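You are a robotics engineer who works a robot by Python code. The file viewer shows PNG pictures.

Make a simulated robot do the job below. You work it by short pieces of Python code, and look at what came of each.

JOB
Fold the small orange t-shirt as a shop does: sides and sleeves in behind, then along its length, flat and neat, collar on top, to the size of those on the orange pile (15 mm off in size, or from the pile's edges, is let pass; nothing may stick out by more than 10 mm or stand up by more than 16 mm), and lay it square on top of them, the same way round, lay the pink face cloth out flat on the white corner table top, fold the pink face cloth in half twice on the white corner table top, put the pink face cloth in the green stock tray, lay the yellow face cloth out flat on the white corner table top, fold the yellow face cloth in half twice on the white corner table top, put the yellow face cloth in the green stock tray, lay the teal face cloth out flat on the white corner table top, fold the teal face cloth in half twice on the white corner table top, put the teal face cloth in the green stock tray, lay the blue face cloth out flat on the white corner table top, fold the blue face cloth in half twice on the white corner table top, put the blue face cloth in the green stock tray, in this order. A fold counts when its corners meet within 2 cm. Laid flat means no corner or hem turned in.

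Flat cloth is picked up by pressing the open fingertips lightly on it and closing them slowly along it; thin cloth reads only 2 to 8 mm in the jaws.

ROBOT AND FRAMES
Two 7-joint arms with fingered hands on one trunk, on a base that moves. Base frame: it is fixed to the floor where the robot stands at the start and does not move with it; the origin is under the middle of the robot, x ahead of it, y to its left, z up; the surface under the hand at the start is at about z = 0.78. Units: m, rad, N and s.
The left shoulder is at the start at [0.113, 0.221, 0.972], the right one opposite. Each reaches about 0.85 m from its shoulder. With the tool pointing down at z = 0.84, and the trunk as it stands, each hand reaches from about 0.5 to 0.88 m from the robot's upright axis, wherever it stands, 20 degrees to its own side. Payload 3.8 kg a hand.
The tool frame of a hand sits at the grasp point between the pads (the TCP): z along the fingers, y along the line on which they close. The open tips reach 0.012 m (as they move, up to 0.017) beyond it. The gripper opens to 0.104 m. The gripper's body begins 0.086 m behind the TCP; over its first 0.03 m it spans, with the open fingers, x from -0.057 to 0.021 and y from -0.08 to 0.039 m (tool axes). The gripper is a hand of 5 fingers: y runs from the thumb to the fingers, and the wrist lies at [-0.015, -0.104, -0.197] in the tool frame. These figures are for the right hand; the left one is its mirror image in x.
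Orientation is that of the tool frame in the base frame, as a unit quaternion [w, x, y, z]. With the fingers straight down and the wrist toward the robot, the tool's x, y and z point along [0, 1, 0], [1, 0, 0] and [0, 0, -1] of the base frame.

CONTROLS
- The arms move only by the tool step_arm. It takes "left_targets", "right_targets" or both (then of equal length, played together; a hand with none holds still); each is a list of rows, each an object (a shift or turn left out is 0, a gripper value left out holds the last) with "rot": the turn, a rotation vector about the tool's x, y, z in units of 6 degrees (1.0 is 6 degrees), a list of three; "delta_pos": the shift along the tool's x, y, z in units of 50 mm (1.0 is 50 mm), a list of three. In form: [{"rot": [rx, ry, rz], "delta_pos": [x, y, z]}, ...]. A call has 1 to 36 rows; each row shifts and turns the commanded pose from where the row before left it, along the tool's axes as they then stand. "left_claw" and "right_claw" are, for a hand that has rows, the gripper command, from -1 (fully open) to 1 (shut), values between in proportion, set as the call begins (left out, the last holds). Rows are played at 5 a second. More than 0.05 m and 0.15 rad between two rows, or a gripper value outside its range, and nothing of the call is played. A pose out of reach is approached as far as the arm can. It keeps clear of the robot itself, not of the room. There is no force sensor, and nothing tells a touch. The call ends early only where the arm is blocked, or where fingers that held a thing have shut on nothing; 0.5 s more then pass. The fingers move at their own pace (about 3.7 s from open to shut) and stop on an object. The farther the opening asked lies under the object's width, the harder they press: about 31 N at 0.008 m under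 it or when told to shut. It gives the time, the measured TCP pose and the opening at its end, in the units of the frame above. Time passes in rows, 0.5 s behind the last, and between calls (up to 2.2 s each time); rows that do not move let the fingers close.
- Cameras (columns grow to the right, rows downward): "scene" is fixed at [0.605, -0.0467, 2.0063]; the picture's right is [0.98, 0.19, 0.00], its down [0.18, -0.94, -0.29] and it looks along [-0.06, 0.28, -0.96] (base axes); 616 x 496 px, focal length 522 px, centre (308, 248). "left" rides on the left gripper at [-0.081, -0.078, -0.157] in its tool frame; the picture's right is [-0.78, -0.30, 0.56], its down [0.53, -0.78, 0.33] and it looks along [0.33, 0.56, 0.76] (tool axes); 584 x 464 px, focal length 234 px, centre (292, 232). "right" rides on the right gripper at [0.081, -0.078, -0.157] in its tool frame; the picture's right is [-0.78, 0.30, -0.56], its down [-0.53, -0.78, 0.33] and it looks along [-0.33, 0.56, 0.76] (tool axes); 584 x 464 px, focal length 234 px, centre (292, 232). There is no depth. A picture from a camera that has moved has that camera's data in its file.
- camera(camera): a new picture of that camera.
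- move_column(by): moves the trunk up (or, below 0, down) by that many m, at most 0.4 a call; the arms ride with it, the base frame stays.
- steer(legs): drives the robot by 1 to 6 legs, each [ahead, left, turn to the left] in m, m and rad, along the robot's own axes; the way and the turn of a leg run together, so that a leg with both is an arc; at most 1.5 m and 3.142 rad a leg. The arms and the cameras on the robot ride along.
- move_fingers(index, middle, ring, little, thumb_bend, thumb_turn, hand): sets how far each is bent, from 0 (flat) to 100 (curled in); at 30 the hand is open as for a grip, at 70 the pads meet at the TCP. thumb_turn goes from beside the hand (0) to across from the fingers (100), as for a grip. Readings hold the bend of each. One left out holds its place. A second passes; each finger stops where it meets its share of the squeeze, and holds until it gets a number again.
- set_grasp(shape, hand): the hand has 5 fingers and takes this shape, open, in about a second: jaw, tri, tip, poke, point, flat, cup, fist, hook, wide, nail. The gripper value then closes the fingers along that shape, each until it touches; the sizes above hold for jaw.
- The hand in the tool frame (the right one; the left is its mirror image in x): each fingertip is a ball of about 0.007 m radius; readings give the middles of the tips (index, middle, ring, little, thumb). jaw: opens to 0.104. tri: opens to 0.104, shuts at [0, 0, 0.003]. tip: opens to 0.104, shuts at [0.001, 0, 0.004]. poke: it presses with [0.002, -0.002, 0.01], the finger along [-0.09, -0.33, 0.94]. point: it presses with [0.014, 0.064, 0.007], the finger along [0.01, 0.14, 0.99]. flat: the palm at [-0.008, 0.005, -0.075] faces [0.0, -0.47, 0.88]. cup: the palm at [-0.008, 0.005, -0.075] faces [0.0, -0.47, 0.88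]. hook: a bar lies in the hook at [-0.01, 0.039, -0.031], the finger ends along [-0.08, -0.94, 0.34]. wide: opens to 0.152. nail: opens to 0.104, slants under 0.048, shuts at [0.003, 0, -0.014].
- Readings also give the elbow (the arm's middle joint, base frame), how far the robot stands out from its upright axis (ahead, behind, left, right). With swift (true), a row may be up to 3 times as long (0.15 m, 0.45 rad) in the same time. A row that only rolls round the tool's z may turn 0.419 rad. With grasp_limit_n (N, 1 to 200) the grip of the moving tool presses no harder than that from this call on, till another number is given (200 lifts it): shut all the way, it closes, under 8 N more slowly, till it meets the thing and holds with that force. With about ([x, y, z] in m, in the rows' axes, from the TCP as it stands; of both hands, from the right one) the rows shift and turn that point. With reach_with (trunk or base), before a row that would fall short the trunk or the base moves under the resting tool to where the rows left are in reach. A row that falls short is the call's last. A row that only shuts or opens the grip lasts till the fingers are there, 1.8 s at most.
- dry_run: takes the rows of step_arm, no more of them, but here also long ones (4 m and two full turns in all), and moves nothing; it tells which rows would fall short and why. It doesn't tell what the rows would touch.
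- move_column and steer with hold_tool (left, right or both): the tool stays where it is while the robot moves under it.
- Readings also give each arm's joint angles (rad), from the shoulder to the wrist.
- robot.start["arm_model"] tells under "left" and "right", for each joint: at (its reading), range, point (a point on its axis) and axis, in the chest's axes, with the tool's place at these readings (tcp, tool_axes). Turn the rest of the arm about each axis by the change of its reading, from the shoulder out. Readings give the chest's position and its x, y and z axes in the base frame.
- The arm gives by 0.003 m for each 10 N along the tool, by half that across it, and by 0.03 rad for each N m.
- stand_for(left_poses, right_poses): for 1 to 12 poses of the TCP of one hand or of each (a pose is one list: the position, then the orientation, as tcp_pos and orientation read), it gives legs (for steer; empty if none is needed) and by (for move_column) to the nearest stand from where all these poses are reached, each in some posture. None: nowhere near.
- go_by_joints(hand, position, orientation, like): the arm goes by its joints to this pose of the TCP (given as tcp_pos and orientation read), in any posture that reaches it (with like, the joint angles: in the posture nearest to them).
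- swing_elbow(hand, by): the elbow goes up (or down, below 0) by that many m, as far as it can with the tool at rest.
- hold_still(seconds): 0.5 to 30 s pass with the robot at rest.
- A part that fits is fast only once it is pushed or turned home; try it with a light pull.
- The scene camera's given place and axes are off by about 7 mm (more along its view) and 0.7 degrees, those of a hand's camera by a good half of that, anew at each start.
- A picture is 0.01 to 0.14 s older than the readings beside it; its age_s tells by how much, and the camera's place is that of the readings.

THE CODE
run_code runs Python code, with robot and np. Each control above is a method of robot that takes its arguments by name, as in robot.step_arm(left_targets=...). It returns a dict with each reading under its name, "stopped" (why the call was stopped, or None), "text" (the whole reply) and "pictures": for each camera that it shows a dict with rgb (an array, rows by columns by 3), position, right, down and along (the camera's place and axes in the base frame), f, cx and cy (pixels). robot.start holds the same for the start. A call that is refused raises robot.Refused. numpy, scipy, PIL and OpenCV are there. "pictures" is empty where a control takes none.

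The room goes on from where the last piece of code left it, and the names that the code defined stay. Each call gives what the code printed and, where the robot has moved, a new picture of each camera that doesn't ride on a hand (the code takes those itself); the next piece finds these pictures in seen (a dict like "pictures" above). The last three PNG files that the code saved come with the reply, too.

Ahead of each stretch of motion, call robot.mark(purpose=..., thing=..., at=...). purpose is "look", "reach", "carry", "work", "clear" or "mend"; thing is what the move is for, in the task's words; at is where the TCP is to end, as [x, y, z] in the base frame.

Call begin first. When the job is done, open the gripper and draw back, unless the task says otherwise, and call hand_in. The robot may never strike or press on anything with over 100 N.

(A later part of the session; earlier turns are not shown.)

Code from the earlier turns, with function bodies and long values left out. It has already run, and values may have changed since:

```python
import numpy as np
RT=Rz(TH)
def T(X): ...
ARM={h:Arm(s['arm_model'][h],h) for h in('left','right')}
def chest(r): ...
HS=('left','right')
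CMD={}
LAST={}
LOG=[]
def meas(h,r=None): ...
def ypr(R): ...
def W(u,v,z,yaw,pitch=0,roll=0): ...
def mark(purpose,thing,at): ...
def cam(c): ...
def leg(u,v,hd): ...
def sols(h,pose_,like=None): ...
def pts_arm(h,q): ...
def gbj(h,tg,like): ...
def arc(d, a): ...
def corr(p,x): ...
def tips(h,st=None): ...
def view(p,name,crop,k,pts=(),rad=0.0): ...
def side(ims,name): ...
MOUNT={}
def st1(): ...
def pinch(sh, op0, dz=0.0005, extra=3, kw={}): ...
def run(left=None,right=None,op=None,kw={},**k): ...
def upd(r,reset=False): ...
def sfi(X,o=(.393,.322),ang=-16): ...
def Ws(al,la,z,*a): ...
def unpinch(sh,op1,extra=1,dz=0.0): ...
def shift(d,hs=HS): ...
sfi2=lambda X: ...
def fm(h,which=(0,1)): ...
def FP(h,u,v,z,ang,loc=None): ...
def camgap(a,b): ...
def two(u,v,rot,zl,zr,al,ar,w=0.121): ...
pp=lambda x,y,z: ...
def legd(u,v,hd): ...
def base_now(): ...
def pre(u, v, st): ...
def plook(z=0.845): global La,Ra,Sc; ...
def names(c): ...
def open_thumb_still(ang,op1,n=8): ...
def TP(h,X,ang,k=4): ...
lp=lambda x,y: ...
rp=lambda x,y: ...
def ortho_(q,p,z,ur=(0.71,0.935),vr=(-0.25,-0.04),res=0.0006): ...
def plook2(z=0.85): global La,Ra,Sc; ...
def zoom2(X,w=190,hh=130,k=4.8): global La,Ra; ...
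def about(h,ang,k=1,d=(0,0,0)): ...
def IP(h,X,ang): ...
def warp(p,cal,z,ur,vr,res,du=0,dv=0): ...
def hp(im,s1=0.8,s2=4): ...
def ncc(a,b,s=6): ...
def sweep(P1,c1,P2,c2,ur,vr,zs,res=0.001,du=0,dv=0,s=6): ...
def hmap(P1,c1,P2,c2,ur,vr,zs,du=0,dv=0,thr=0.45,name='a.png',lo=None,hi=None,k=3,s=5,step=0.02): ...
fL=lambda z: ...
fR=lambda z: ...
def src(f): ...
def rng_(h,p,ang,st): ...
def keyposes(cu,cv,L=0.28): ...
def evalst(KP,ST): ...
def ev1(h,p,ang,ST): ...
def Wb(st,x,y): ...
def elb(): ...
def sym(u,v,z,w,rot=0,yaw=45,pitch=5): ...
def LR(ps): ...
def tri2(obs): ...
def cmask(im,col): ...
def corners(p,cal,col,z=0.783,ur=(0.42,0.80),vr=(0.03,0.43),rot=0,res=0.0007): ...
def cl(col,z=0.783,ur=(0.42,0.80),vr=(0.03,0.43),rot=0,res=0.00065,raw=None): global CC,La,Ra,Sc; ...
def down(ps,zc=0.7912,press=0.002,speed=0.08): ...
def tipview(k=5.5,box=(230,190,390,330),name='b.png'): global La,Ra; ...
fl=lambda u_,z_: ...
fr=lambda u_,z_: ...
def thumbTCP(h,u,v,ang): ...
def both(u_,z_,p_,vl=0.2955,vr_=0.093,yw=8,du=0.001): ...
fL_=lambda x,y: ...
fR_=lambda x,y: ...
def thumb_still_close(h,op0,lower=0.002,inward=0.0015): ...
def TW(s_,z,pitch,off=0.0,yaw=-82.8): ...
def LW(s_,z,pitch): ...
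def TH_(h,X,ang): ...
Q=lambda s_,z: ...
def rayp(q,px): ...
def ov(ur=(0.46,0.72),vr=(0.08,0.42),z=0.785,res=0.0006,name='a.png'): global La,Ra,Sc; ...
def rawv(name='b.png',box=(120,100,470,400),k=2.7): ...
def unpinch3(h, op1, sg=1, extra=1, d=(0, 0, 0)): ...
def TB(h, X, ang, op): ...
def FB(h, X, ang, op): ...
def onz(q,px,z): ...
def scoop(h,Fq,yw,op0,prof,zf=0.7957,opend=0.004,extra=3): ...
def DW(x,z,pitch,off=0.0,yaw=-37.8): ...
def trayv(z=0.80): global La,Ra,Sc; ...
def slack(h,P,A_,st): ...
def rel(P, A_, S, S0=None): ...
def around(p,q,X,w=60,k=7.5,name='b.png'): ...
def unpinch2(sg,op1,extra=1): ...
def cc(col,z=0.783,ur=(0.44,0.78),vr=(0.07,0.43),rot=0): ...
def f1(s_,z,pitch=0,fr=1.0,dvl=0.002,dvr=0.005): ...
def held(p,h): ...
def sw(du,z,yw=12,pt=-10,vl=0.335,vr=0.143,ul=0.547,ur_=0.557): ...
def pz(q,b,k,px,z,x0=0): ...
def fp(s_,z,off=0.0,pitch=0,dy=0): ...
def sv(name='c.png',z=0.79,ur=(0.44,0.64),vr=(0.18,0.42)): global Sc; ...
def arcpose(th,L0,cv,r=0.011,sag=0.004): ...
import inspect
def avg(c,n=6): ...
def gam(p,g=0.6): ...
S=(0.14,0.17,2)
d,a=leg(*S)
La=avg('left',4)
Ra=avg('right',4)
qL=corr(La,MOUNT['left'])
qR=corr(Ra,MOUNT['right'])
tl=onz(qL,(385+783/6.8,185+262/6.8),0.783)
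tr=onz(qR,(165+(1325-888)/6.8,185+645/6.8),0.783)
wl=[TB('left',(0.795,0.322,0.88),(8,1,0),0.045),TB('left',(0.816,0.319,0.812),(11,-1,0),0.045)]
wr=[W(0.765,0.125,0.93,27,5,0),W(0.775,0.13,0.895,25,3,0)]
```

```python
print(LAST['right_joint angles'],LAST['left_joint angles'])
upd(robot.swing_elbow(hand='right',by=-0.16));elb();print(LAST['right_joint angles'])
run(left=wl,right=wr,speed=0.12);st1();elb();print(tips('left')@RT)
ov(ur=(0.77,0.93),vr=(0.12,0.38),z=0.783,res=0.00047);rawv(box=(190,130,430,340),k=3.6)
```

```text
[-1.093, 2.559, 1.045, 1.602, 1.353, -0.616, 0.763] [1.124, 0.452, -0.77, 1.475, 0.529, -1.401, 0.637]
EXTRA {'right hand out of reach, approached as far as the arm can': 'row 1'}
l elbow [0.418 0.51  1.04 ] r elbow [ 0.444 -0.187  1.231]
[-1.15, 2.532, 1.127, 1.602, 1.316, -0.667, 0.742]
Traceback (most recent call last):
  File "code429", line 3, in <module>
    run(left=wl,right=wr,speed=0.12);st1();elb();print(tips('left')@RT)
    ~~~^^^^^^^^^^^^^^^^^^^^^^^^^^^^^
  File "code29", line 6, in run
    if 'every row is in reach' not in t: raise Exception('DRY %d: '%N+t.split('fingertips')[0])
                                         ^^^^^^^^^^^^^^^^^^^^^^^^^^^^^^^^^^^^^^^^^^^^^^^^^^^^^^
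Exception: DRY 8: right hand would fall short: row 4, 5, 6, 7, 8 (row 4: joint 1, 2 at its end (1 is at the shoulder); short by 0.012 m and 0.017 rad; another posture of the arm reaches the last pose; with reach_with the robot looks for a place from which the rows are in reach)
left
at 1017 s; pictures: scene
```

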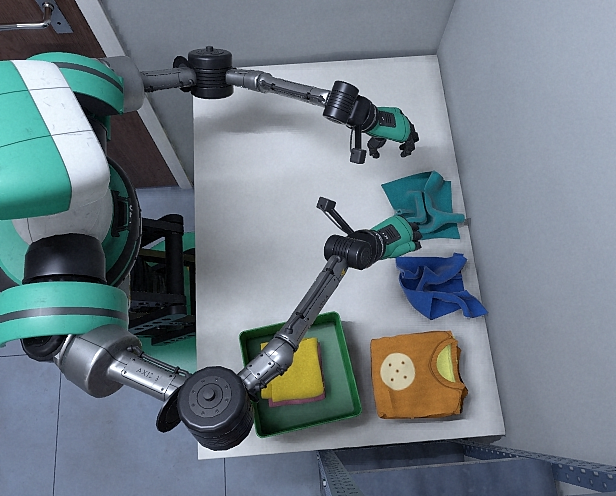

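```python
am=robot.start['arm_model']['right']
print(am if not isinstance(am,dict) else {k:v for k,v in am.items()})
import types
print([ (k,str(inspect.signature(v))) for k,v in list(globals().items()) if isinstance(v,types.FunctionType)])
for L_ in LOG[-14:]: print(L_.get('clock'),L_['right_joint angles'],T(np.array(L_['right_elbow'])).round(2))
```

```text
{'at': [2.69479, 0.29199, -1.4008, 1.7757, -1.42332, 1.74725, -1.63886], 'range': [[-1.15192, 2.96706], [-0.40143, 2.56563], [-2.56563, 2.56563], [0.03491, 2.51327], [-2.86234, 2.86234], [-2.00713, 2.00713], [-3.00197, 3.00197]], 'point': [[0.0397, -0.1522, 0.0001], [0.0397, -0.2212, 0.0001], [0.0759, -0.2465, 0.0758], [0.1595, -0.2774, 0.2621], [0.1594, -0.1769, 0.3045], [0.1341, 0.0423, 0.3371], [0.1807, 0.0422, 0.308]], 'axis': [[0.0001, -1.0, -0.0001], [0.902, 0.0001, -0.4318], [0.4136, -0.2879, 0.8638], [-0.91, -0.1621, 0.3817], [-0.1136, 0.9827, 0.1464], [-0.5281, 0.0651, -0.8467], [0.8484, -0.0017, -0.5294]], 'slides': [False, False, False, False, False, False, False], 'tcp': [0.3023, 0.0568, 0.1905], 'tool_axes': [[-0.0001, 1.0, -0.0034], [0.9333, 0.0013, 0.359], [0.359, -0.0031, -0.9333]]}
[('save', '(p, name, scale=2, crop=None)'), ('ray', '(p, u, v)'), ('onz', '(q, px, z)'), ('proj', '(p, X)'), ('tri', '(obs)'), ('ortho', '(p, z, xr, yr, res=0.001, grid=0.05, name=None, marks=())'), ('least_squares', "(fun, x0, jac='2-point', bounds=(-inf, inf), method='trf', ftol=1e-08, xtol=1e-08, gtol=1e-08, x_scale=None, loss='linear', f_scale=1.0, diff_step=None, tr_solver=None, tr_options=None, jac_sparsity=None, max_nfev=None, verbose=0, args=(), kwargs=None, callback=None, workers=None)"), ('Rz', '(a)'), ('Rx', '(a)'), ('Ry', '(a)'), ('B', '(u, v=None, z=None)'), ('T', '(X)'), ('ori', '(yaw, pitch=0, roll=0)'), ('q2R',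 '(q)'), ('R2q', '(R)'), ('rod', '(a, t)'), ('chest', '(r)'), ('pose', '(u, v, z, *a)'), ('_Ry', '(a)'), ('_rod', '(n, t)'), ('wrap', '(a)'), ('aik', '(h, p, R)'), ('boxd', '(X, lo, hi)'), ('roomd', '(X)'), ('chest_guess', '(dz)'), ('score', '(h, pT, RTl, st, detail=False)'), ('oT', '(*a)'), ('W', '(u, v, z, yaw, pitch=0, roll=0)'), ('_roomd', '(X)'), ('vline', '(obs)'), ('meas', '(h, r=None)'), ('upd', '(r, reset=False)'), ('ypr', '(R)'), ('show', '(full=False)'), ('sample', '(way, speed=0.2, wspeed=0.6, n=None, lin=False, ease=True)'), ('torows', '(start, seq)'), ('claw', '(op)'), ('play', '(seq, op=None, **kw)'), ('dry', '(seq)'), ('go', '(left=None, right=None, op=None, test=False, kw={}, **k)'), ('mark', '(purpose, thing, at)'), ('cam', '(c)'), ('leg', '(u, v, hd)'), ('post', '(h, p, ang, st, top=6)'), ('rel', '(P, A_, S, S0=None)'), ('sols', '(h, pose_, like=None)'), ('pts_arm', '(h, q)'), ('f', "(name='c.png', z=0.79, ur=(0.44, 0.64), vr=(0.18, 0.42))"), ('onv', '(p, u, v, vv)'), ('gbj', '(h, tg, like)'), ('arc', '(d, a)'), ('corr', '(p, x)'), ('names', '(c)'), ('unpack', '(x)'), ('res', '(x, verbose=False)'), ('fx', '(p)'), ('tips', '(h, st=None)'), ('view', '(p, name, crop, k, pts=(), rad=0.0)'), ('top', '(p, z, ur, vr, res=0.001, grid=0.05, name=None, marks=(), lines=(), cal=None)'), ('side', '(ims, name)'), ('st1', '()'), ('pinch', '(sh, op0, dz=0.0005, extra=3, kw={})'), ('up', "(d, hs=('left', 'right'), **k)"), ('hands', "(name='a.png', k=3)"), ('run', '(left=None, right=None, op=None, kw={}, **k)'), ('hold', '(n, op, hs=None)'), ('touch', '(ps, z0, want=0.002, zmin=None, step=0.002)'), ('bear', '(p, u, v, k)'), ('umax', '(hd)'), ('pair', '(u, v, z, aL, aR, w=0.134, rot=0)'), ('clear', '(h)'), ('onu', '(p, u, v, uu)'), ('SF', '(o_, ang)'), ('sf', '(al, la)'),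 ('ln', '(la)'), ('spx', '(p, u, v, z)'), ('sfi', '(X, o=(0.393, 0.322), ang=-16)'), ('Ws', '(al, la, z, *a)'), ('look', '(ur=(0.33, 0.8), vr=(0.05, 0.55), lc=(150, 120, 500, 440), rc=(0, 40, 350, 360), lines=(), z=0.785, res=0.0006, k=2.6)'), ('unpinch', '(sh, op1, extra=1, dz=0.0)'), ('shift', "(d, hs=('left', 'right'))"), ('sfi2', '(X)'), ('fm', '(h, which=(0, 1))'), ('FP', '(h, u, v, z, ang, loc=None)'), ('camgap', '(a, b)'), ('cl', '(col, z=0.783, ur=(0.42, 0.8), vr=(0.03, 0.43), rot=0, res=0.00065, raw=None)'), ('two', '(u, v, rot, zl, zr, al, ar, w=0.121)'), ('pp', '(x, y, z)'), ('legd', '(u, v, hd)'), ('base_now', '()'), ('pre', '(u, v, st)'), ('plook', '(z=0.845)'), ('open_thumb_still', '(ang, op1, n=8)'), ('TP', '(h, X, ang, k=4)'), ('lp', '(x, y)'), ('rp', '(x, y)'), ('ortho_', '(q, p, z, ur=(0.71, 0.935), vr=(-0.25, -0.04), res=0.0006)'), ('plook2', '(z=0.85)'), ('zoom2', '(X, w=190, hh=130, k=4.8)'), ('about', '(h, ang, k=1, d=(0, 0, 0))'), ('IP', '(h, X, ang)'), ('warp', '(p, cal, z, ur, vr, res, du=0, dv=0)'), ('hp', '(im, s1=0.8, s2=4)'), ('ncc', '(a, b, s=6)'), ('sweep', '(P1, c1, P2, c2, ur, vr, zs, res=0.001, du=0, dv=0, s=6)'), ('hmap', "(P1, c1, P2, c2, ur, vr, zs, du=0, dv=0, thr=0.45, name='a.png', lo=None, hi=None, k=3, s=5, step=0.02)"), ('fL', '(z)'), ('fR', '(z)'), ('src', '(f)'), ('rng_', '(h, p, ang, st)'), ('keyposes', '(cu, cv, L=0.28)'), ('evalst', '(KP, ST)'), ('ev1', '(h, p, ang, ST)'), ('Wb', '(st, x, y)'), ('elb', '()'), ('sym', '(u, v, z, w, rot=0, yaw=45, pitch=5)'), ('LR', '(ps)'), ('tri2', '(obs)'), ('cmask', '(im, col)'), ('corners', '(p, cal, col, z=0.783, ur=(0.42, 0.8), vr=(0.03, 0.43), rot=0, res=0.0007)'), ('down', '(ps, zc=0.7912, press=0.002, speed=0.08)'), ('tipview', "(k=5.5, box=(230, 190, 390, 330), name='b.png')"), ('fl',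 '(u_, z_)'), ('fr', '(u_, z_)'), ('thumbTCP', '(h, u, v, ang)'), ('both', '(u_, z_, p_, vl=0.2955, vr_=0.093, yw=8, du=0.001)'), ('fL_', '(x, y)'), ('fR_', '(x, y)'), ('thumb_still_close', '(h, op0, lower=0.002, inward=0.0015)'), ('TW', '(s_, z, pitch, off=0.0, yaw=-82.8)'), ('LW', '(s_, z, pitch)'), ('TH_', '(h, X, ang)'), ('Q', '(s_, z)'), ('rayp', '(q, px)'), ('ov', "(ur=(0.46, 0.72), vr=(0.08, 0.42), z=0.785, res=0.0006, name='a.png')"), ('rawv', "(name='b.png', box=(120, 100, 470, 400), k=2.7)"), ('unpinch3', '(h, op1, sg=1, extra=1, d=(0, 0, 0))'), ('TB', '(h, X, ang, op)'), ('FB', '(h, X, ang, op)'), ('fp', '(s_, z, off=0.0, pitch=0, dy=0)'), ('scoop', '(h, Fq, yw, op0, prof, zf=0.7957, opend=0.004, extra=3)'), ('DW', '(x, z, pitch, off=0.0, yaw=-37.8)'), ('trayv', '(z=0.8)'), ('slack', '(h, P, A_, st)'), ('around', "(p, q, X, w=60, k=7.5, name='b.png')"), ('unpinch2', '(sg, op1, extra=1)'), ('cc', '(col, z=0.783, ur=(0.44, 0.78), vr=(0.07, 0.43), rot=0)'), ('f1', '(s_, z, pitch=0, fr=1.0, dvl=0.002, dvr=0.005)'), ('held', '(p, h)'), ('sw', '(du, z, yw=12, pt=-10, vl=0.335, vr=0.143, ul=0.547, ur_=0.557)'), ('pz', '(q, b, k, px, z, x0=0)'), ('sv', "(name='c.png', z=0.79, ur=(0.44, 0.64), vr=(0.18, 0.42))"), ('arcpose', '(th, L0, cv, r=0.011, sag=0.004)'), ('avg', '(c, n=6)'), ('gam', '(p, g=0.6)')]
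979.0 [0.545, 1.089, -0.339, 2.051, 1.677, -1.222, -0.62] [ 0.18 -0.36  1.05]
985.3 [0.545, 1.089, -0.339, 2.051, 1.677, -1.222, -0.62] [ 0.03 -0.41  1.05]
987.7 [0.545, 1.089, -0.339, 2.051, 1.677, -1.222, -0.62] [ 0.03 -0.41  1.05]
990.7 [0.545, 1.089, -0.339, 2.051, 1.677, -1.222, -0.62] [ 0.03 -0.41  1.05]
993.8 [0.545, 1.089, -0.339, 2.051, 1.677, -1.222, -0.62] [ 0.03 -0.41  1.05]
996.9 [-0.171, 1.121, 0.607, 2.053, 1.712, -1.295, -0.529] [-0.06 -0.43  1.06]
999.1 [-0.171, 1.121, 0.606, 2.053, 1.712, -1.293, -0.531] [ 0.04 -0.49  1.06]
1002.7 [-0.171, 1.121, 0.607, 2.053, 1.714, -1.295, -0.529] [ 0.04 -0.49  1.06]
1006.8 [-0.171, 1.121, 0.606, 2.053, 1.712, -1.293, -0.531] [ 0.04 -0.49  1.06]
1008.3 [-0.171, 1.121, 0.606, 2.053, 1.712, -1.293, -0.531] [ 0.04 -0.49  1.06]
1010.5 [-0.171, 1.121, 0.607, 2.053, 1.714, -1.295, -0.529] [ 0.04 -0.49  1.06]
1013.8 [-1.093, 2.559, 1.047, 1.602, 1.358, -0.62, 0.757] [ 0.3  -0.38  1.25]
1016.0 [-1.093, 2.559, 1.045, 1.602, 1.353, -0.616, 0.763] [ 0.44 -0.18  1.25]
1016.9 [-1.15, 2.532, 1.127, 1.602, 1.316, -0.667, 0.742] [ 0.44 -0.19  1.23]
at 1017 s; pictures: none, as the robot has not moved
```

```python
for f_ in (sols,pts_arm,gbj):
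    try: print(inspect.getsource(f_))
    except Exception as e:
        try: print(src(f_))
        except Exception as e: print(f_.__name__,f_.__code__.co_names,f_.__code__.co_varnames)
q0=np.array(LAST['right_joint angles'])
print(pts_arm('right',q0))
r_=sols('right',wr[-1]);print(type(r_),r_ if not isinstance(r_,tuple) else [np.shape(x) for x in r_])
```

```text
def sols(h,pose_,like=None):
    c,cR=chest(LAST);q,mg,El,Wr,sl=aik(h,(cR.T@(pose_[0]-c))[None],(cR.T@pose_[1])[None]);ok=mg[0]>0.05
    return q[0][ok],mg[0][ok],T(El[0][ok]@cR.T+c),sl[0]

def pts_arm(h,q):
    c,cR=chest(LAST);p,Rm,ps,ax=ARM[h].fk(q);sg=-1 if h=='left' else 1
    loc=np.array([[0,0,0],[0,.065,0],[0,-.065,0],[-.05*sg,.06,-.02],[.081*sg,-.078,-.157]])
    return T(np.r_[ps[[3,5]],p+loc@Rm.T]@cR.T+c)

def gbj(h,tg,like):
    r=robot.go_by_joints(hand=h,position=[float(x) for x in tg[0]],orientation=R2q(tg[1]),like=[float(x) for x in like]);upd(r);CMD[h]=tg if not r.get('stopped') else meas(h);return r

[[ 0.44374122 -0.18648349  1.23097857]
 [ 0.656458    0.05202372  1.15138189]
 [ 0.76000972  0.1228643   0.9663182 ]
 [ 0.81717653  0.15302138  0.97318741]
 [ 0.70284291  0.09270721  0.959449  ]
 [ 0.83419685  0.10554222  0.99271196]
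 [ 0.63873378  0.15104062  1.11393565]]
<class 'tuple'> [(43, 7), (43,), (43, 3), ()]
at 1017 s; pictures: none, as the robot has not moved
```

```python
def jpath(h,q0,q1,n=30):
    return np.array([pts_arm(h,q0+(q1-q0)*t) for t in np.linspace(0,1,n)])
best=[]
for P,A_ in [((0.775,0.13,0.895),(25,3,0)),((0.76,0.12,0.95),(28,6,0)),((0.78,0.13,0.92),(25,10,0))]:
    tg=W(*P,*A_);Q_,mg,El,sl=sols('right',tg)
    for q,m,e in zip(Q_,mg,El):
        if q[0]<0.25: continue
        J=jpath('right',q0,q);tcp=J[:,2];line=tcp[0]+(tcp[-1]-tcp[0])*np.linspace(0,1,len(tcp))[:,None]
        best.append((np.linalg.norm(tcp-line,axis=1).max(),P,q.round(2),e.round(2),J[:,2:].reshape(-1,3).min(0).round(2),J[:,2:].reshape(-1,3).max(0).round(2),J[:,0,2].min().round(2),round(m,2)))
best.sort(key=lambda x:x[0])
for b in best[:14]: print(b)
```

```text
(np.float64(0.4908132575170671), (0.76, 0.12, 0.95), array([ 2.27,  0.39, -2.48,  1.59,  1.54, -0.34,  0.85]), array([ 0.44, -0.14,  1.3 ]), array([ 0.62, -0.44,  0.86]), array([0.86, 0.18, 1.18]), np.float64(1.09), np.float64(0.09))
(np.float64(0.4954390640861506), (0.76, 0.12, 0.95), array([ 2.21,  0.45, -2.38,  1.59,  1.47, -0.41,  0.84]), array([ 0.44, -0.15,  1.28]), array([ 0.62, -0.44,  0.86]), array([0.86, 0.17, 1.18]), np.float64(1.09), np.float64(0.18))
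(np.float64(0.5010758590888545), (0.76, 0.12, 0.95), array([ 2.14,  0.51, -2.28,  1.59,  1.41, -0.48,  0.82]), array([ 0.44, -0.16,  1.27]), array([ 0.62, -0.45,  0.87]), array([0.86, 0.16, 1.18]), np.float64(1.1), np.float64(0.28))
(np.float64(0.5025594020951316), (0.76, 0.12, 0.95), array([ 1.02,  0.44, -0.74,  1.59, -2.42,  1.27, -2.87]), array([ 0.42, -0.15,  1.02]), array([ 0.63, -0.43,  0.89]), array([0.9 , 0.15, 1.25]), np.float64(1.0), np.float64(0.14))
(np.float64(0.5030246427086684), (0.76, 0.12, 0.95), array([ 0.97,  0.38, -0.65,  1.59, -2.48,  1.32, -2.92]), array([ 0.42, -0.14,  1.  ]), array([ 0.63, -0.43,  0.88]), array([0.9 , 0.15, 1.25]), np.float64(0.98), np.float64(0.08))
(np.float64(0.5036220802826012), (0.76, 0.12, 0.95), array([ 1.09,  0.5 , -0.84,  1.59, -2.36,  1.22, -2.81]), array([ 0.43, -0.16,  1.03]), array([ 0.63, -0.43,  0.89]), array([0.9 , 0.15, 1.25]), np.float64(1.01), np.float64(0.19))
(np.float64(0.5053805661705691), (0.76, 0.12, 0.95), array([ 2.07,  0.56, -2.18,  1.59,  1.36, -0.55,  0.79]), array([ 0.44, -0.18,  1.25]), array([ 0.62, -0.45,  0.87]), array([0.86, 0.15, 1.18]), np.float64(1.1), np.float64(0.39))
(np.float64(0.5063153736578035), (0.76, 0.12, 0.95), array([ 1.16,  0.55, -0.94,  1.59, -2.3 ,  1.17, -2.76]), array([ 0.43, -0.17,  1.05]), array([ 0.63, -0.43,  0.9 ]), array([0.9 , 0.15, 1.25]), np.float64(1.02), np.float64(0.24))
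(np.float64(0.5083638131564975), (0.76, 0.12, 0.95), array([ 1.99,  0.6 , -2.07,  1.59,  1.31, -0.62,  0.76]), array([ 0.44, -0.18,  1.23]), array([ 0.62, -0.45,  0.88]), array([0.86, 0.15, 1.18]), np.float64(1.1), np.float64(0.5))
(np.float64(0.5107365490473129), (0.76, 0.12, 0.95), array([ 1.24,  0.59, -1.06,  1.59, -2.25,  1.12, -2.71]), array([ 0.43, -0.18,  1.07]), array([ 0.63, -0.43,  0.9 ]), array([0.9 , 0.15, 1.25]), np.float64(1.04), np.float64(0.29))
(np.float64(0.5122382585877883), (0.76, 0.12, 0.95), array([ 1.91,  0.63, -1.95,  1.59,  1.26, -0.68,  0.73]), array([ 0.44, -0.19,  1.21]), array([ 0.62, -0.46,  0.88]), array([0.87, 0.15, 1.18]), np.float64(1.1), np.float64(0.62))
(np.float64(0.5151816733932736), (0.76, 0.12, 0.95), array([ 1.81,  0.66, -1.82,  1.59,  1.21, -0.75,  0.69]), array([ 0.44, -0.2 ,  1.19]), array([ 0.62, -0.46,  0.88]), array([0.87, 0.15, 1.18]), np.float64(1.09), np.float64(0.74))
(np.float64(0.5165828671805548), (0.76, 0.12, 0.95), array([ 1.32,  0.63, -1.17,  1.59, -2.19,  1.06, -2.66]), array([ 0.44, -0.19,  1.09]), array([ 0.62, -0.43,  0.91]), array([0.9 , 0.15, 1.24]), np.float64(1.05), np.float64(0.34))
(np.float64(0.5170038388038359), (0.76, 0.12, 0.95), array([ 1.71,  0.67, -1.69,  1.59,  1.16, -0.82,  0.65]), array([ 0.44, -0.2 ,  1.17]), array([ 0.62, -0.46,  0.88]), array([0.87, 0.15, 1.18]), np.float64(1.09), np.float64(0.87))
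at 1017 s; pictures: none, as the robot has not moved
```

```python
best=[]
for P in [(0.58,-0.02,0.99),(0.62,0.0,0.99),(0.55,0.05,0.99),(0.6,0.06,0.98),(0.55,-0.06,1.0),(0.52,0.0,1.0),(0.65,0.03,0.99),(0.5,0.08,0.98)]:
  for A_ in [(30,6,0),(45,8,0)]:
    tg=W(*P,*A_);Q_,mg,El,sl=sols('right',tg)
    for q,m,e in zip(Q_,mg,El):
        if q[0]<0.45 or q[1]>1.2 or m<0.3 or abs(q[4]-q0[4])>1.5: continue
        J=jpath('right',q0,q,20);tcp=J[:,2];dd=tcp[-1]-tcp[0];t_=np.clip((tcp-tcp[0])@dd/(dd@dd),0,1);dev=np.linalg.norm(tcp-tcp[0]-t_[:,None]*dd,axis=1).max()
        best.append((round(dev,3),P,A_,q.round(2),e.round(2),J[:,2:].reshape(-1,3).min(0).round(2),J[:,2:].reshape(-1,3).max(0).round(2),round(np.linalg.norm(np.diff(tcp,axis=0),axis=1).sum(),2)))
best.sort(key=lambda x:x[0])
seen_=set()
for b in best:
    if (b[1],b[2]) in seen_: continue
    seen_.add((b[1],b[2]));print(b)
```

```text
(np.float64(0.251), (0.62, 0.0, 0.99), (45, 8, 0), array([ 0.72,  1.13, -0.47,  2.14,  1.35, -1.12,  0.  ]), array([ 0.3 , -0.3 ,  1.07]), array([ 0.49, -0.28,  0.96]), array([0.85, 0.15, 1.16]), np.float64(0.69))
(np.float64(0.314), (0.65, 0.03, 0.99), (45, 8, 0), array([ 0.95,  1.03, -0.7 ,  2.04,  1.29, -1.12,  0.05]), array([ 0.34, -0.29,  1.07]), array([ 0.52, -0.32,  0.96]), array([0.85, 0.15, 1.17]), np.float64(0.8))
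(np.float64(0.318), (0.65, 0.03, 0.99), (30, 6, 0), array([ 0.97,  1.  , -0.73,  2.11,  1.05, -1.23,  0.42]), array([ 0.34, -0.28,  1.07]), array([ 0.53, -0.34,  0.96]), array([0.85, 0.15, 1.16]), np.float64(0.81))
at 1017 s; pictures: none, as the robot has not moved
```

```python
from scipy.optimize import minimize
tgR=W(0.765,0.125,0.93,27,5,0)
Q_,mg,El,sl=sols('right',tgR)
cand=[(q,e) for q,m,e in zip(Q_,mg,El) if q[0]>0.8 and m>0.3 and q[4]>0 and 1.04<e[2]<1.16]
for q,e in cand: print(q.round(2),e.round(2))
q1=min(cand,key=lambda x:abs(x[1][2]-1.10))[0]
lim=np.array(am['range'])
def legs_(qv,n=12): return jpath('right',q0,qv,n),jpath('right',qv,q1,n)
def dev_(J):
    tcp=J[:,2];dd=tcp[-1]-tcp[0];t_=np.clip((tcp-tcp[0])@dd/(dd@dd+1e-9),0,1);return np.linalg.norm(tcp-tcp[0]-t_[:,None]*dd,axis=1).max()
def cost(qv):
    J1,J2=legs_(qv);c=0
    for J in(J1,J2):
        c+=np.linalg.norm(np.diff(J[:,2],axis=0),axis=1).sum()+0.5*np.linalg.norm(np.diff(J[:,1]-J[:,2],axis=0),axis=1).sum()
        H=J[:,2:].reshape(-1,3)
        c+=30*max(0,dev_(J)-0.12)+30*max(0,0.918-H[:,2].min())+30*max(0,H[:,0].max()-0.87)+30*max(0,-0.17-H[:,1].min())+30*max(0,H[:,1].max()-0.17)
    c+=30*np.sum(np.maximum(0,lim[:,0]+0.15-qv)+np.maximum(0,qv-lim[:,1]+0.15))
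    return c
res_=[]
for x0 in [np.array([0.3,1.57,0,2.0,1.3,-1.0,0.3]),np.array([0.9,1.5,-0.8,1.9,1.3,-1.0,0.3]),np.array([-0.5,1.6,0.6,1.9,1.3,-1.0,0.3])]:
    o=minimize(cost,x0,method='Nelder-Mead',options=dict(maxfev=1500,xatol=1e-3,fatol=1e-4));res_.append(o);J1,J2=legs_(o.x)
    print(round(o.fun,3),o.x.round(2),dev_(J1).round(3),dev_(J2).round(3),J1[-1,2].round(3))
```

```text
[ 1.58  0.63 -1.57  1.54  1.08 -0.87  0.63] [ 0.45 -0.19  1.14]
[ 1.49  0.63 -1.44  1.54  1.03 -0.93  0.59] [ 0.45 -0.19  1.12]
[ 1.4   0.61 -1.32  1.54  0.97 -0.99  0.54] [ 0.44 -0.19  1.1 ]
[ 1.31  0.59 -1.19  1.54  0.92 -1.05  0.49] [ 0.44 -0.18  1.08]
[ 1.22  0.56 -1.08  1.54  0.87 -1.1   0.45] [ 0.44 -0.17  1.06]
[ 1.15  0.52 -0.97  1.54  0.81 -1.15  0.39] [ 0.43 -0.17  1.04]
0.755 [ 0.05  1.89 -0.    2.25  2.19 -0.17  0.36] 0.061 0.102 [0.62  0.017 1.082]
0.753 [ 0.12  1.92 -0.09  2.25  2.08 -0.29  0.99] 0.068 0.098 [0.609 0.006 1.065]
0.754 [-0.37  1.45  0.59  2.36  1.33 -0.73  0.37] 0.082 0.085 [ 0.602 -0.032  1.041]
at 1017 s; pictures: none, as the robot has not moved
```

```python
qv=res_[2].x;J1,J2=legs_(qv,8)
for J in (J1,J2):
    for j in J: print('elb',j[0].round(2),'wr',j[1].round(2),'tcp',j[2].round(2),'cam',j[6].round(2))
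    print()
c0,cR0=chest(LAST);pv,Rv,_,_=ARM['right'].fk(qv);tv=(cR0@pv+c0,cR0@Rv);print(T(tv[0]),ypr(tv[1]))
print(pts_arm('left',np.array(LAST['left_joint angles'])).round(2))
```

```text
elb [ 0.44 -0.19  1.23] wr [0.66 0.05 1.15] tcp [0.76 0.12 0.97] cam [0.64 0.15 1.11]
elb [ 0.41 -0.23  1.25] wr [ 0.64 -0.    1.17] tcp [0.75 0.06 0.99] cam [0.63 0.1  1.13]
elb [ 0.38 -0.26  1.25] wr [ 0.62 -0.05  1.18] tcp [0.74 0.   1.  ] cam [0.61 0.05 1.14]
elb [ 0.34 -0.29  1.25] wr [ 0.59 -0.09  1.19] tcp [ 0.71 -0.04  1.01] cam [0.59 0.01 1.15]
elb [ 0.3  -0.31  1.23] wr [ 0.56 -0.12  1.2 ] tcp [ 0.69 -0.06  1.02] cam [ 0.56 -0.02  1.16]
elb [ 0.27 -0.33  1.21] wr [ 0.53 -0.13  1.19] tcp [ 0.66 -0.06  1.02] cam [ 0.52 -0.03  1.16]
elb [ 0.24 -0.34  1.18] wr [ 0.5  -0.14  1.19] tcp [ 0.63 -0.06  1.03] cam [ 0.49 -0.04  1.16]
elb [ 0.21 -0.34  1.14] wr [ 0.47 -0.14  1.19] tcp [ 0.6  -0.03  1.04] cam [ 0.45 -0.03  1.17]

elb [ 0.21 -0.34  1.14] wr [ 0.47 -0.14  1.19] tcp [ 0.6  -0.03  1.04] cam [ 0.45 -0.03  1.17]
elb [ 0.21 -0.33  1.1 ] wr [ 0.49 -0.17  1.16] tcp [ 0.63 -0.07  1.02] cam [ 0.49 -0.06  1.15]
elb [ 0.23 -0.32  1.07] wr [ 0.52 -0.18  1.14] tcp [ 0.66 -0.07  0.99] cam [ 0.53 -0.07  1.14]
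elb [ 0.26 -0.3   1.04] wr [ 0.55 -0.16  1.11] tcp [ 0.68 -0.05  0.97] cam [ 0.56 -0.05  1.12]
elb [ 0.31 -0.28  1.03] wr [ 0.59 -0.12  1.09] tcp [ 0.71 -0.    0.95] cam [ 0.59 -0.01  1.1 ]
elb [ 0.36 -0.25  1.03] wr [ 0.62 -0.06  1.09] tcp [0.73 0.05 0.93] cam [0.62 0.04 1.09]
elb [ 0.41 -0.22  1.06] wr [ 0.65 -0.    1.1 ] tcp [0.74 0.1  0.93] cam [0.63 0.1  1.09]
elb [ 0.44 -0.19  1.1 ] wr [0.66 0.06 1.12] tcp [0.77 0.13 0.93] cam [0.65 0.16 1.08]

[ 0.60200046 -0.03169954  1.04090047] [29.9 20.9  4.7]
[[0.42 0.51 1.04]
 [0.68 0.34 1.16]
 [0.79 0.33 0.97]
 [0.86 0.33 0.97]
 [0.73 0.33 0.96]
 [0.85 0.38 0.99]
 [0.71 0.25 1.12]]
at 1017 s; pictures: none, as the robot has not moved
```

```python
mark('reach','teal face cloth',tgR)
r=gbj('right',tv,qv);print(LAST['right_joint angles'],LAST['clock']);elb()
qn=np.array(LAST['right_joint angles']);J=jpath('right',qn,q1,12);print(dev_(J),J[:,2:].reshape(-1,3).min(0),J[:,2:].reshape(-1,3).max(0))
H=J[:,2:].reshape(-1,3)
if dev_(J)<0.13 and H[:,2].min()>0.905 and H[:,1].min()>-0.2:
    r=gbj('right',tgR,q1);print(LAST['right_joint angles'],LAST['clock']);elb()
st1()
```

```text
[-0.326, 1.433, 0.55, 2.361, 1.328, -0.735, 0.358] 1019.4
l elbow [0.417 0.509 1.04 ] r elbow [ 0.213 -0.339  1.135]
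0.07899225091379734 [ 0.45445307 -0.11025868  0.91973231] [0.83999608 0.15555336 1.1661334 ]
[1.4, 0.618, -1.326, 1.546, 0.977, -0.988, 0.546] 1022.9
l elbow [0.417 0.509 1.041] r elbow [ 0.442 -0.187  1.103]
l cz 0.9653 err [ 0.5  0.7 -0.2] op 0.0438 tipz [0.9637 0.9635 0.9606] b [53.0, 53.0, 53.0, 53.0, 54.0, 100.0] | r cz 0.9300 err [ 0.2 -0.6  0.1] op 0.0451 tipz [0.9285 0.9295 0.9245] b [53.0, 53.0, 53.0, 53.0, 54.0, 100.0]
at 1023 s; pictures: scene
```

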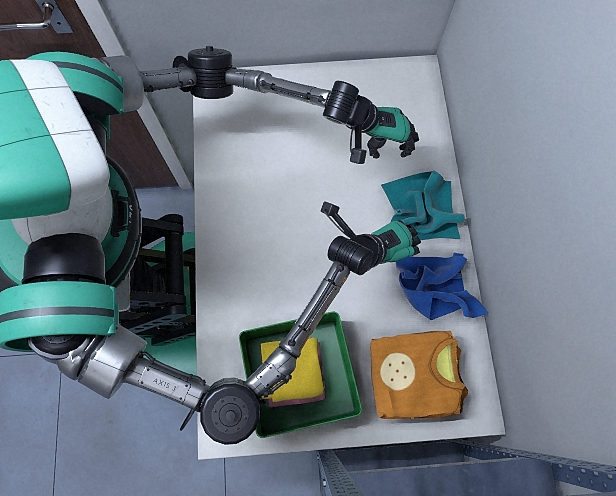

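```python
mark('reach','teal face cloth',TB('left',(0.816,0.319,0.7838),(11,-1,0),0.045))
wl=[TB('left',(0.795,0.322,0.88),(8,1,0),0.045),TB('left',(0.816,0.319,0.812),(11,-1,0),0.045)]
wr=[W(0.77,0.128,0.912,26,4,0),W(0.775,0.13,0.895,25,3,0)]
run(left=wl,right=wr,speed=0.12);st1();elb();print(tips('left')@RT)
ov(ur=(0.77,0.93),vr=(0.12,0.38),z=0.783,res=0.00047);rawv(box=(190,130,430,340),k=3.6)
```

```text
l cz 0.8160 err [ 0.6  0.9 -0.4] op 0.0438 tipz [0.8115 0.8115 0.8138] b [53.0, 53.0, 53.0, 53.0, 54.0, 100.0] | r cz 0.8950 err [-0.2  0.2  0.2] op 0.0451 tipz [0.8926 0.8936 0.8906] b [53.0, 53.0, 53.0, 53.0, 54.0, 100.0]
l elbow [0.435 0.434 1.029] r elbow [ 0.448 -0.168  1.091]
[[0.87590639 0.32543622 0.81150906]
 [0.87211082 0.34181314 0.81149691]
 [0.87024768 0.35752994 0.81514671]
 [0.86974283 0.37286119 0.82707097]
 [0.81666342 0.32012735 0.81377779]]
at 1025 s; pictures: scene, a.png, b.png
```

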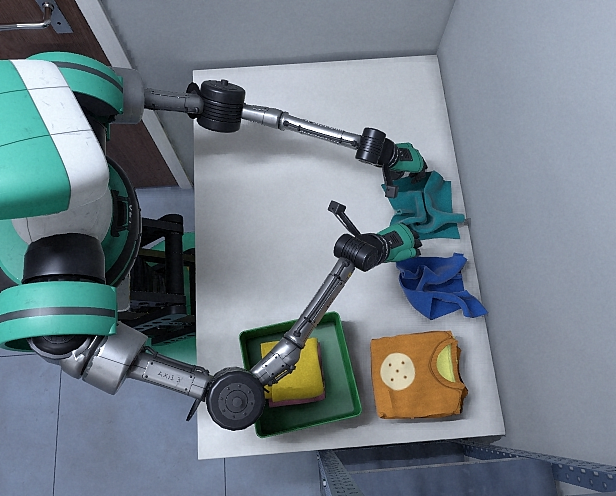

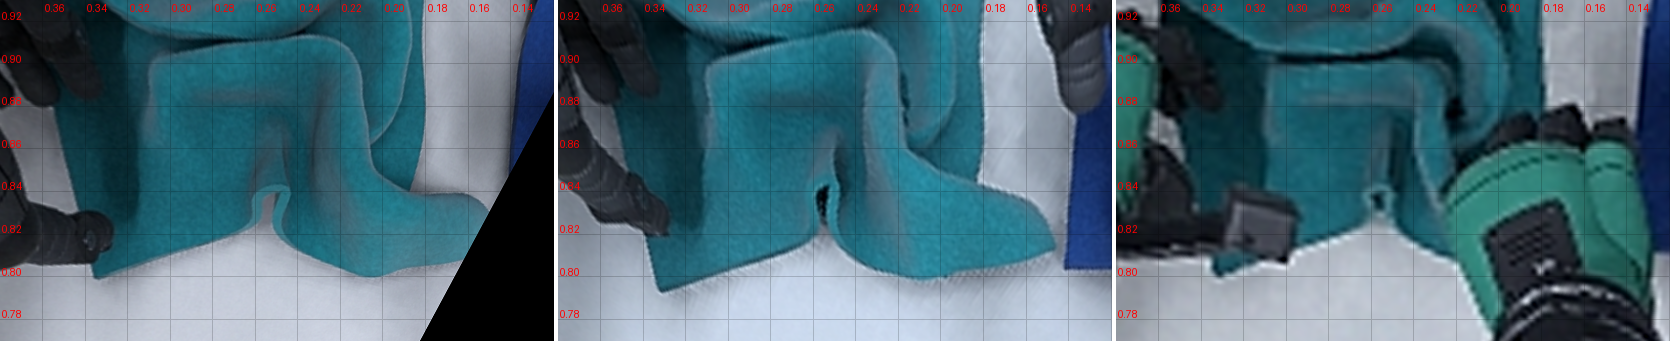

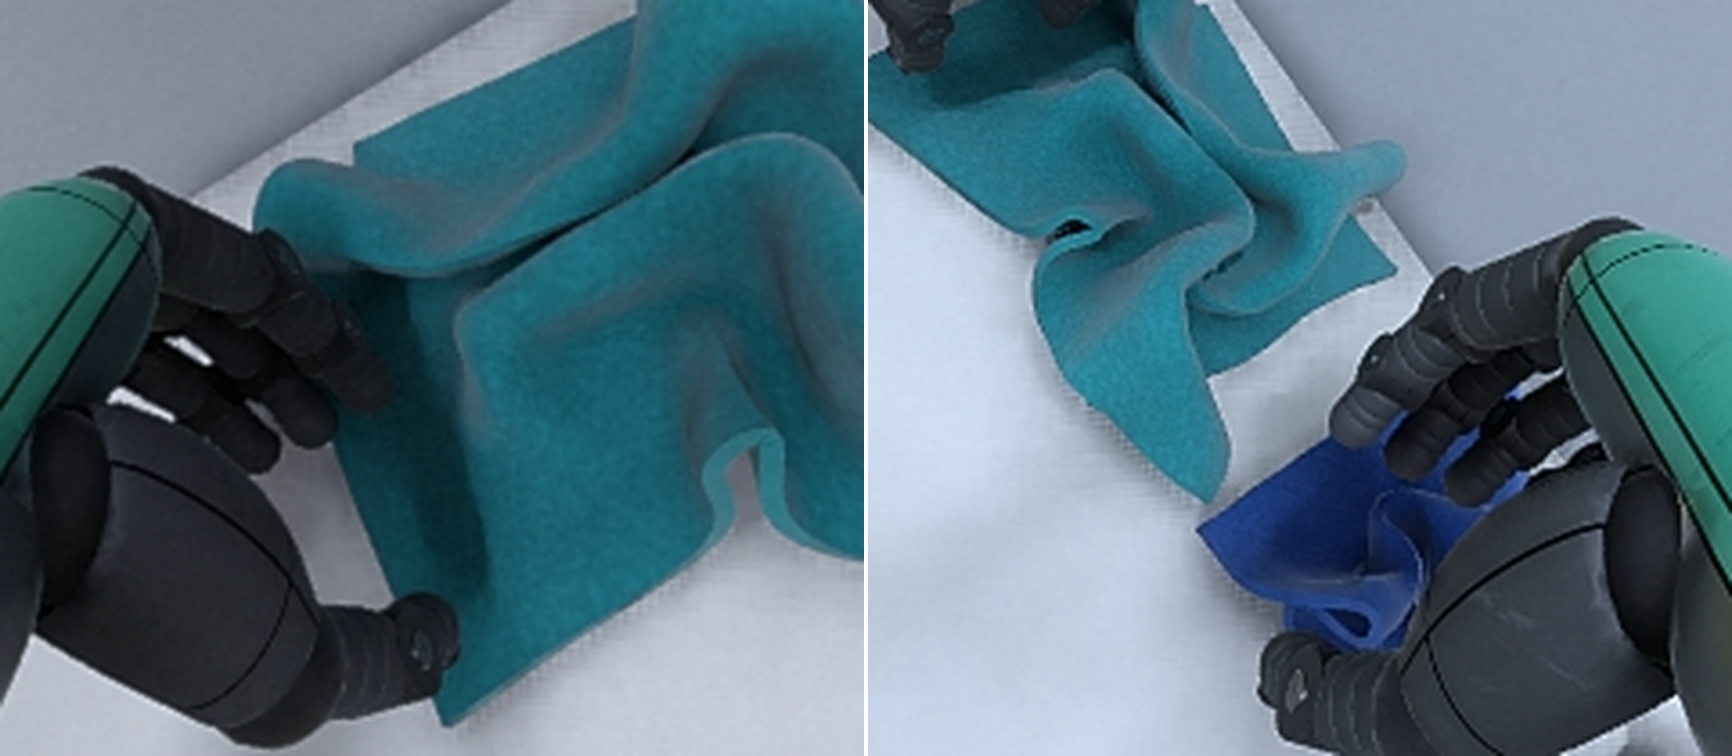

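```python
ERR={h:meas(h)[0]-CMD[h][0] for h in HS}
run(left=[TB('left',(0.8165,0.322,0.797),(11,-1,0),0.045),TB('left',(0.8165,0.322,0.7838),(11,-1,0),0.045)],speed=0.05);st1()
pinch({'left':1},0.045,dz=0,kw=dict(grasp_limit_n=15));st1();print(tips('left')@RT)
La=cam('left');Ra=cam('right');side([view(gam(La,0.6),'b.png',(220,170,400,330),5),view(gam(Ra,0.6),'b.png',(100,90,280,250),5)],'b.png')
```

```text
l cz 0.7882 err [0.5 0.8 2.4] op 0.0441 tipz [0.7867 0.7876 0.7886] b [53.0, 53.0, 53.0, 53.0, 54.0, 100.0] | r cz 0.8950 err [-0.7  0.1  0.4] op 0.0451 tipz [0.8928 0.8938 0.8908] b [53.0, 53.0, 53.0, 53.0, 54.0, 100.0]
l cz 0.7882 err [ 0.3 -0.2  3.4] op 0.0 tipz [0.7879 0.788  0.7884] b [70.0, 71.0, 72.0, 72.0, 67.0, 100.0] | r cz 0.8950 err [-0.8  0.   0.4] op 0.0451 tipz [0.8928 0.8938 0.8908] b [53.0, 53.0, 53.0, 53.0, 54.0, 100.0]
[[0.87212587 0.32489125 0.78789818]
 [0.86722681 0.34187096 0.78799281]
 [0.86118081 0.35718977 0.79170627]
 [0.86016182 0.37191944 0.80293519]
 [0.85250604 0.32844319 0.78843331]]
at 1029 s; pictures: scene, b.png
```

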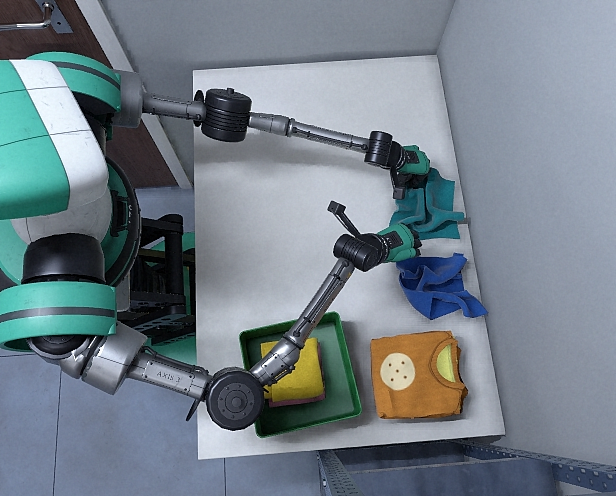

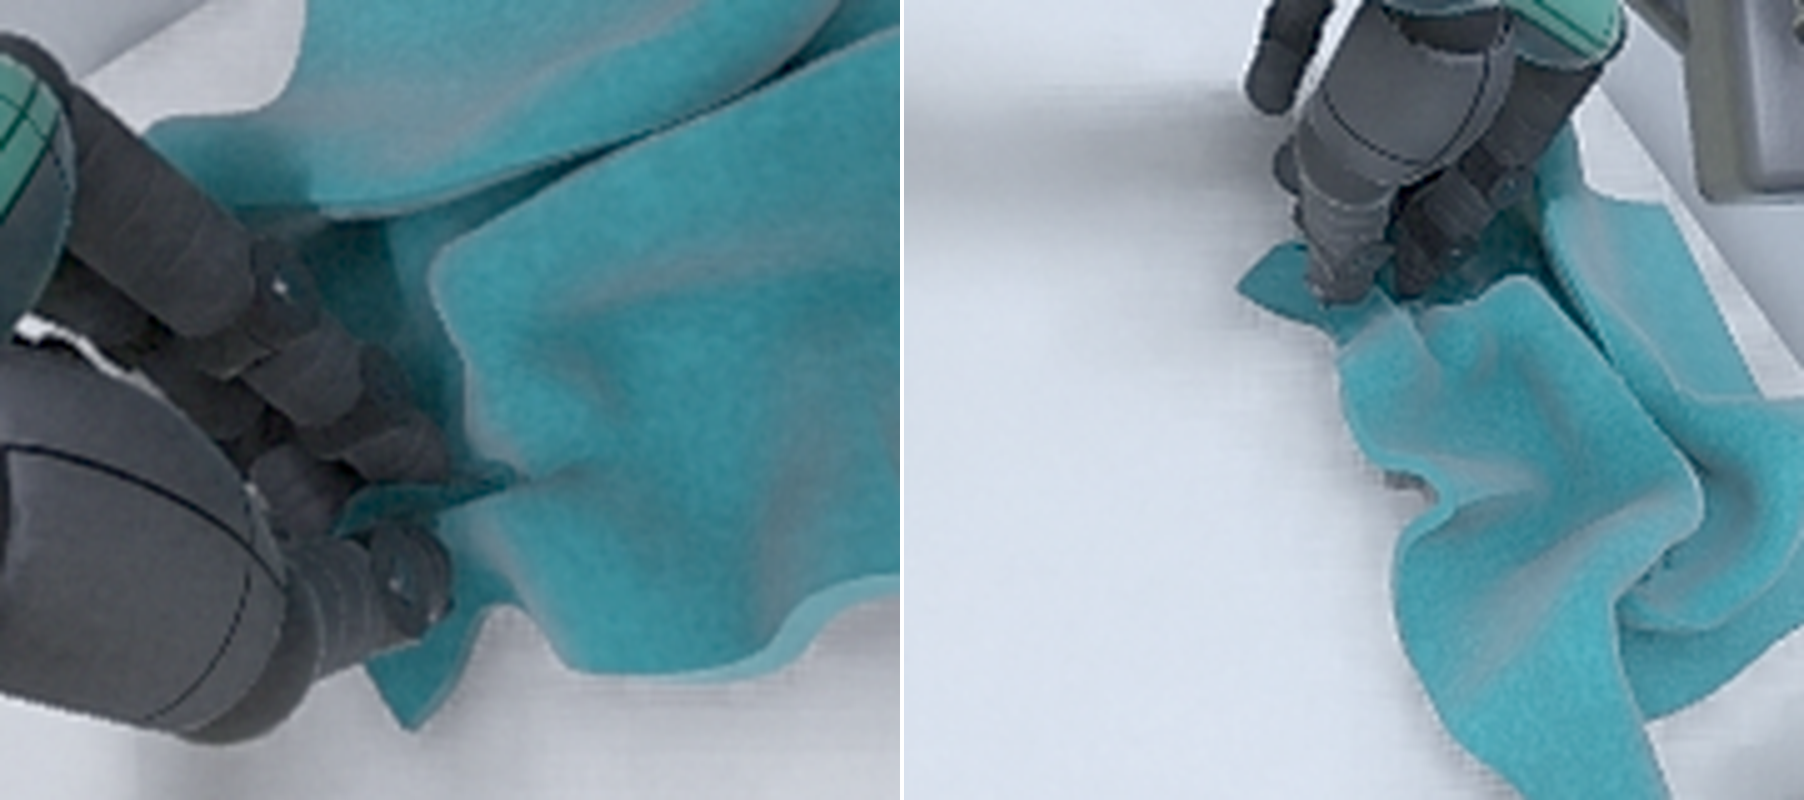

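```python
mark('work','teal face cloth',W(0.81,0.375,0.835,-4,0,0))
wl=[W(0.858,0.333,0.806,10,-1,0),W(0.838,0.352,0.826,4,0,0),W(0.81,0.375,0.835,-4,0,0)]
wr=[W(0.785,0.14,0.885,22,2,0),W(0.80,0.155,0.865,17,1,0),W(0.815,0.168,0.845,12,0,0)]
print([round(camgap(a,b),3) for a,b in zip(wl,wr)])
run(left=wl,right=wr,speed=0.07);st1();elb();print(tips('right')@RT)
ov(ur=(0.75,0.93),vr=(0.12,0.40),z=0.783,res=0.0005);rawv(box=(190,130,430,340),k=3.6)
```

```text
[np.float64(0.153), np.float64(0.095), np.float64(0.07)]
l cz 0.8350 err [ 0.3  0.6 -0.2] op 0.0 tipz [0.8304 0.831  0.8314] b [68.0, 71.0, 72.0, 72.0, 68.0, 100.0] | r cz 0.8450 err [0.5 0.5 0. ] op 0.0451 tipz [0.8409 0.8419 0.842 ] b [53.0, 53.0, 53.0, 53.0, 54.0, 100.0]
l elbow [0.399 0.511 1.012] r elbow [ 0.469 -0.083  1.076]
[[0.84246201 0.18014564 0.84091998]
 [0.84733906 0.16390591 0.84185032]
 [0.85028343 0.14664645 0.8449795 ]
 [0.85614064 0.13247477 0.85730819]
 [0.78559466 0.16245507 0.84196785]]
at 1031 s; pictures: scene, a.png, b.png
```

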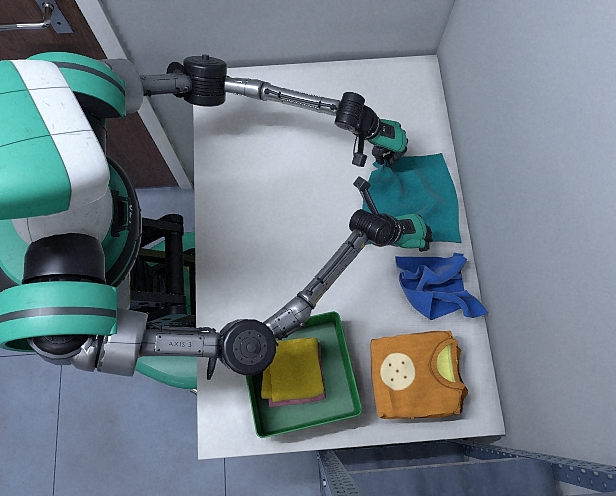

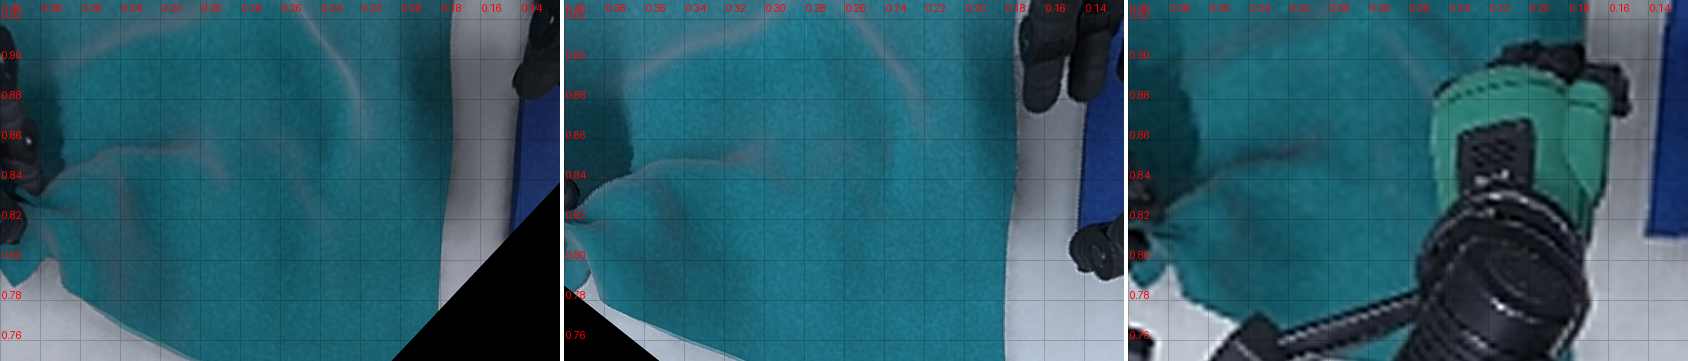

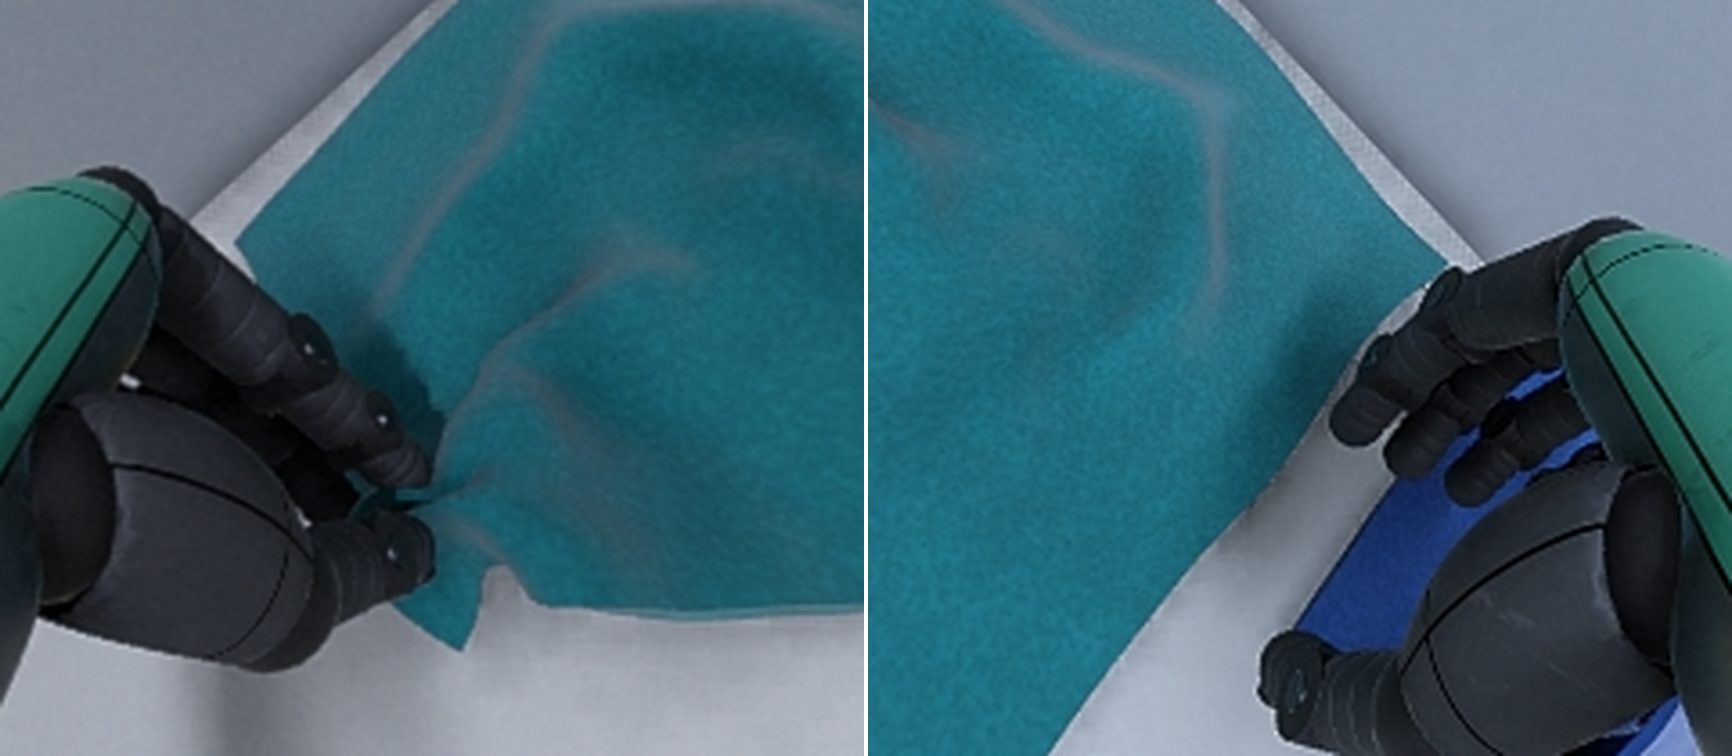

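```python
ov(ur=(0.68,1.0),vr=(0.13,0.45),z=0.783,res=0.00062);rawv(box=(170,60,584,464),k=2.1)
```

```text
at 1031 s; pictures: a.png, b.png
```

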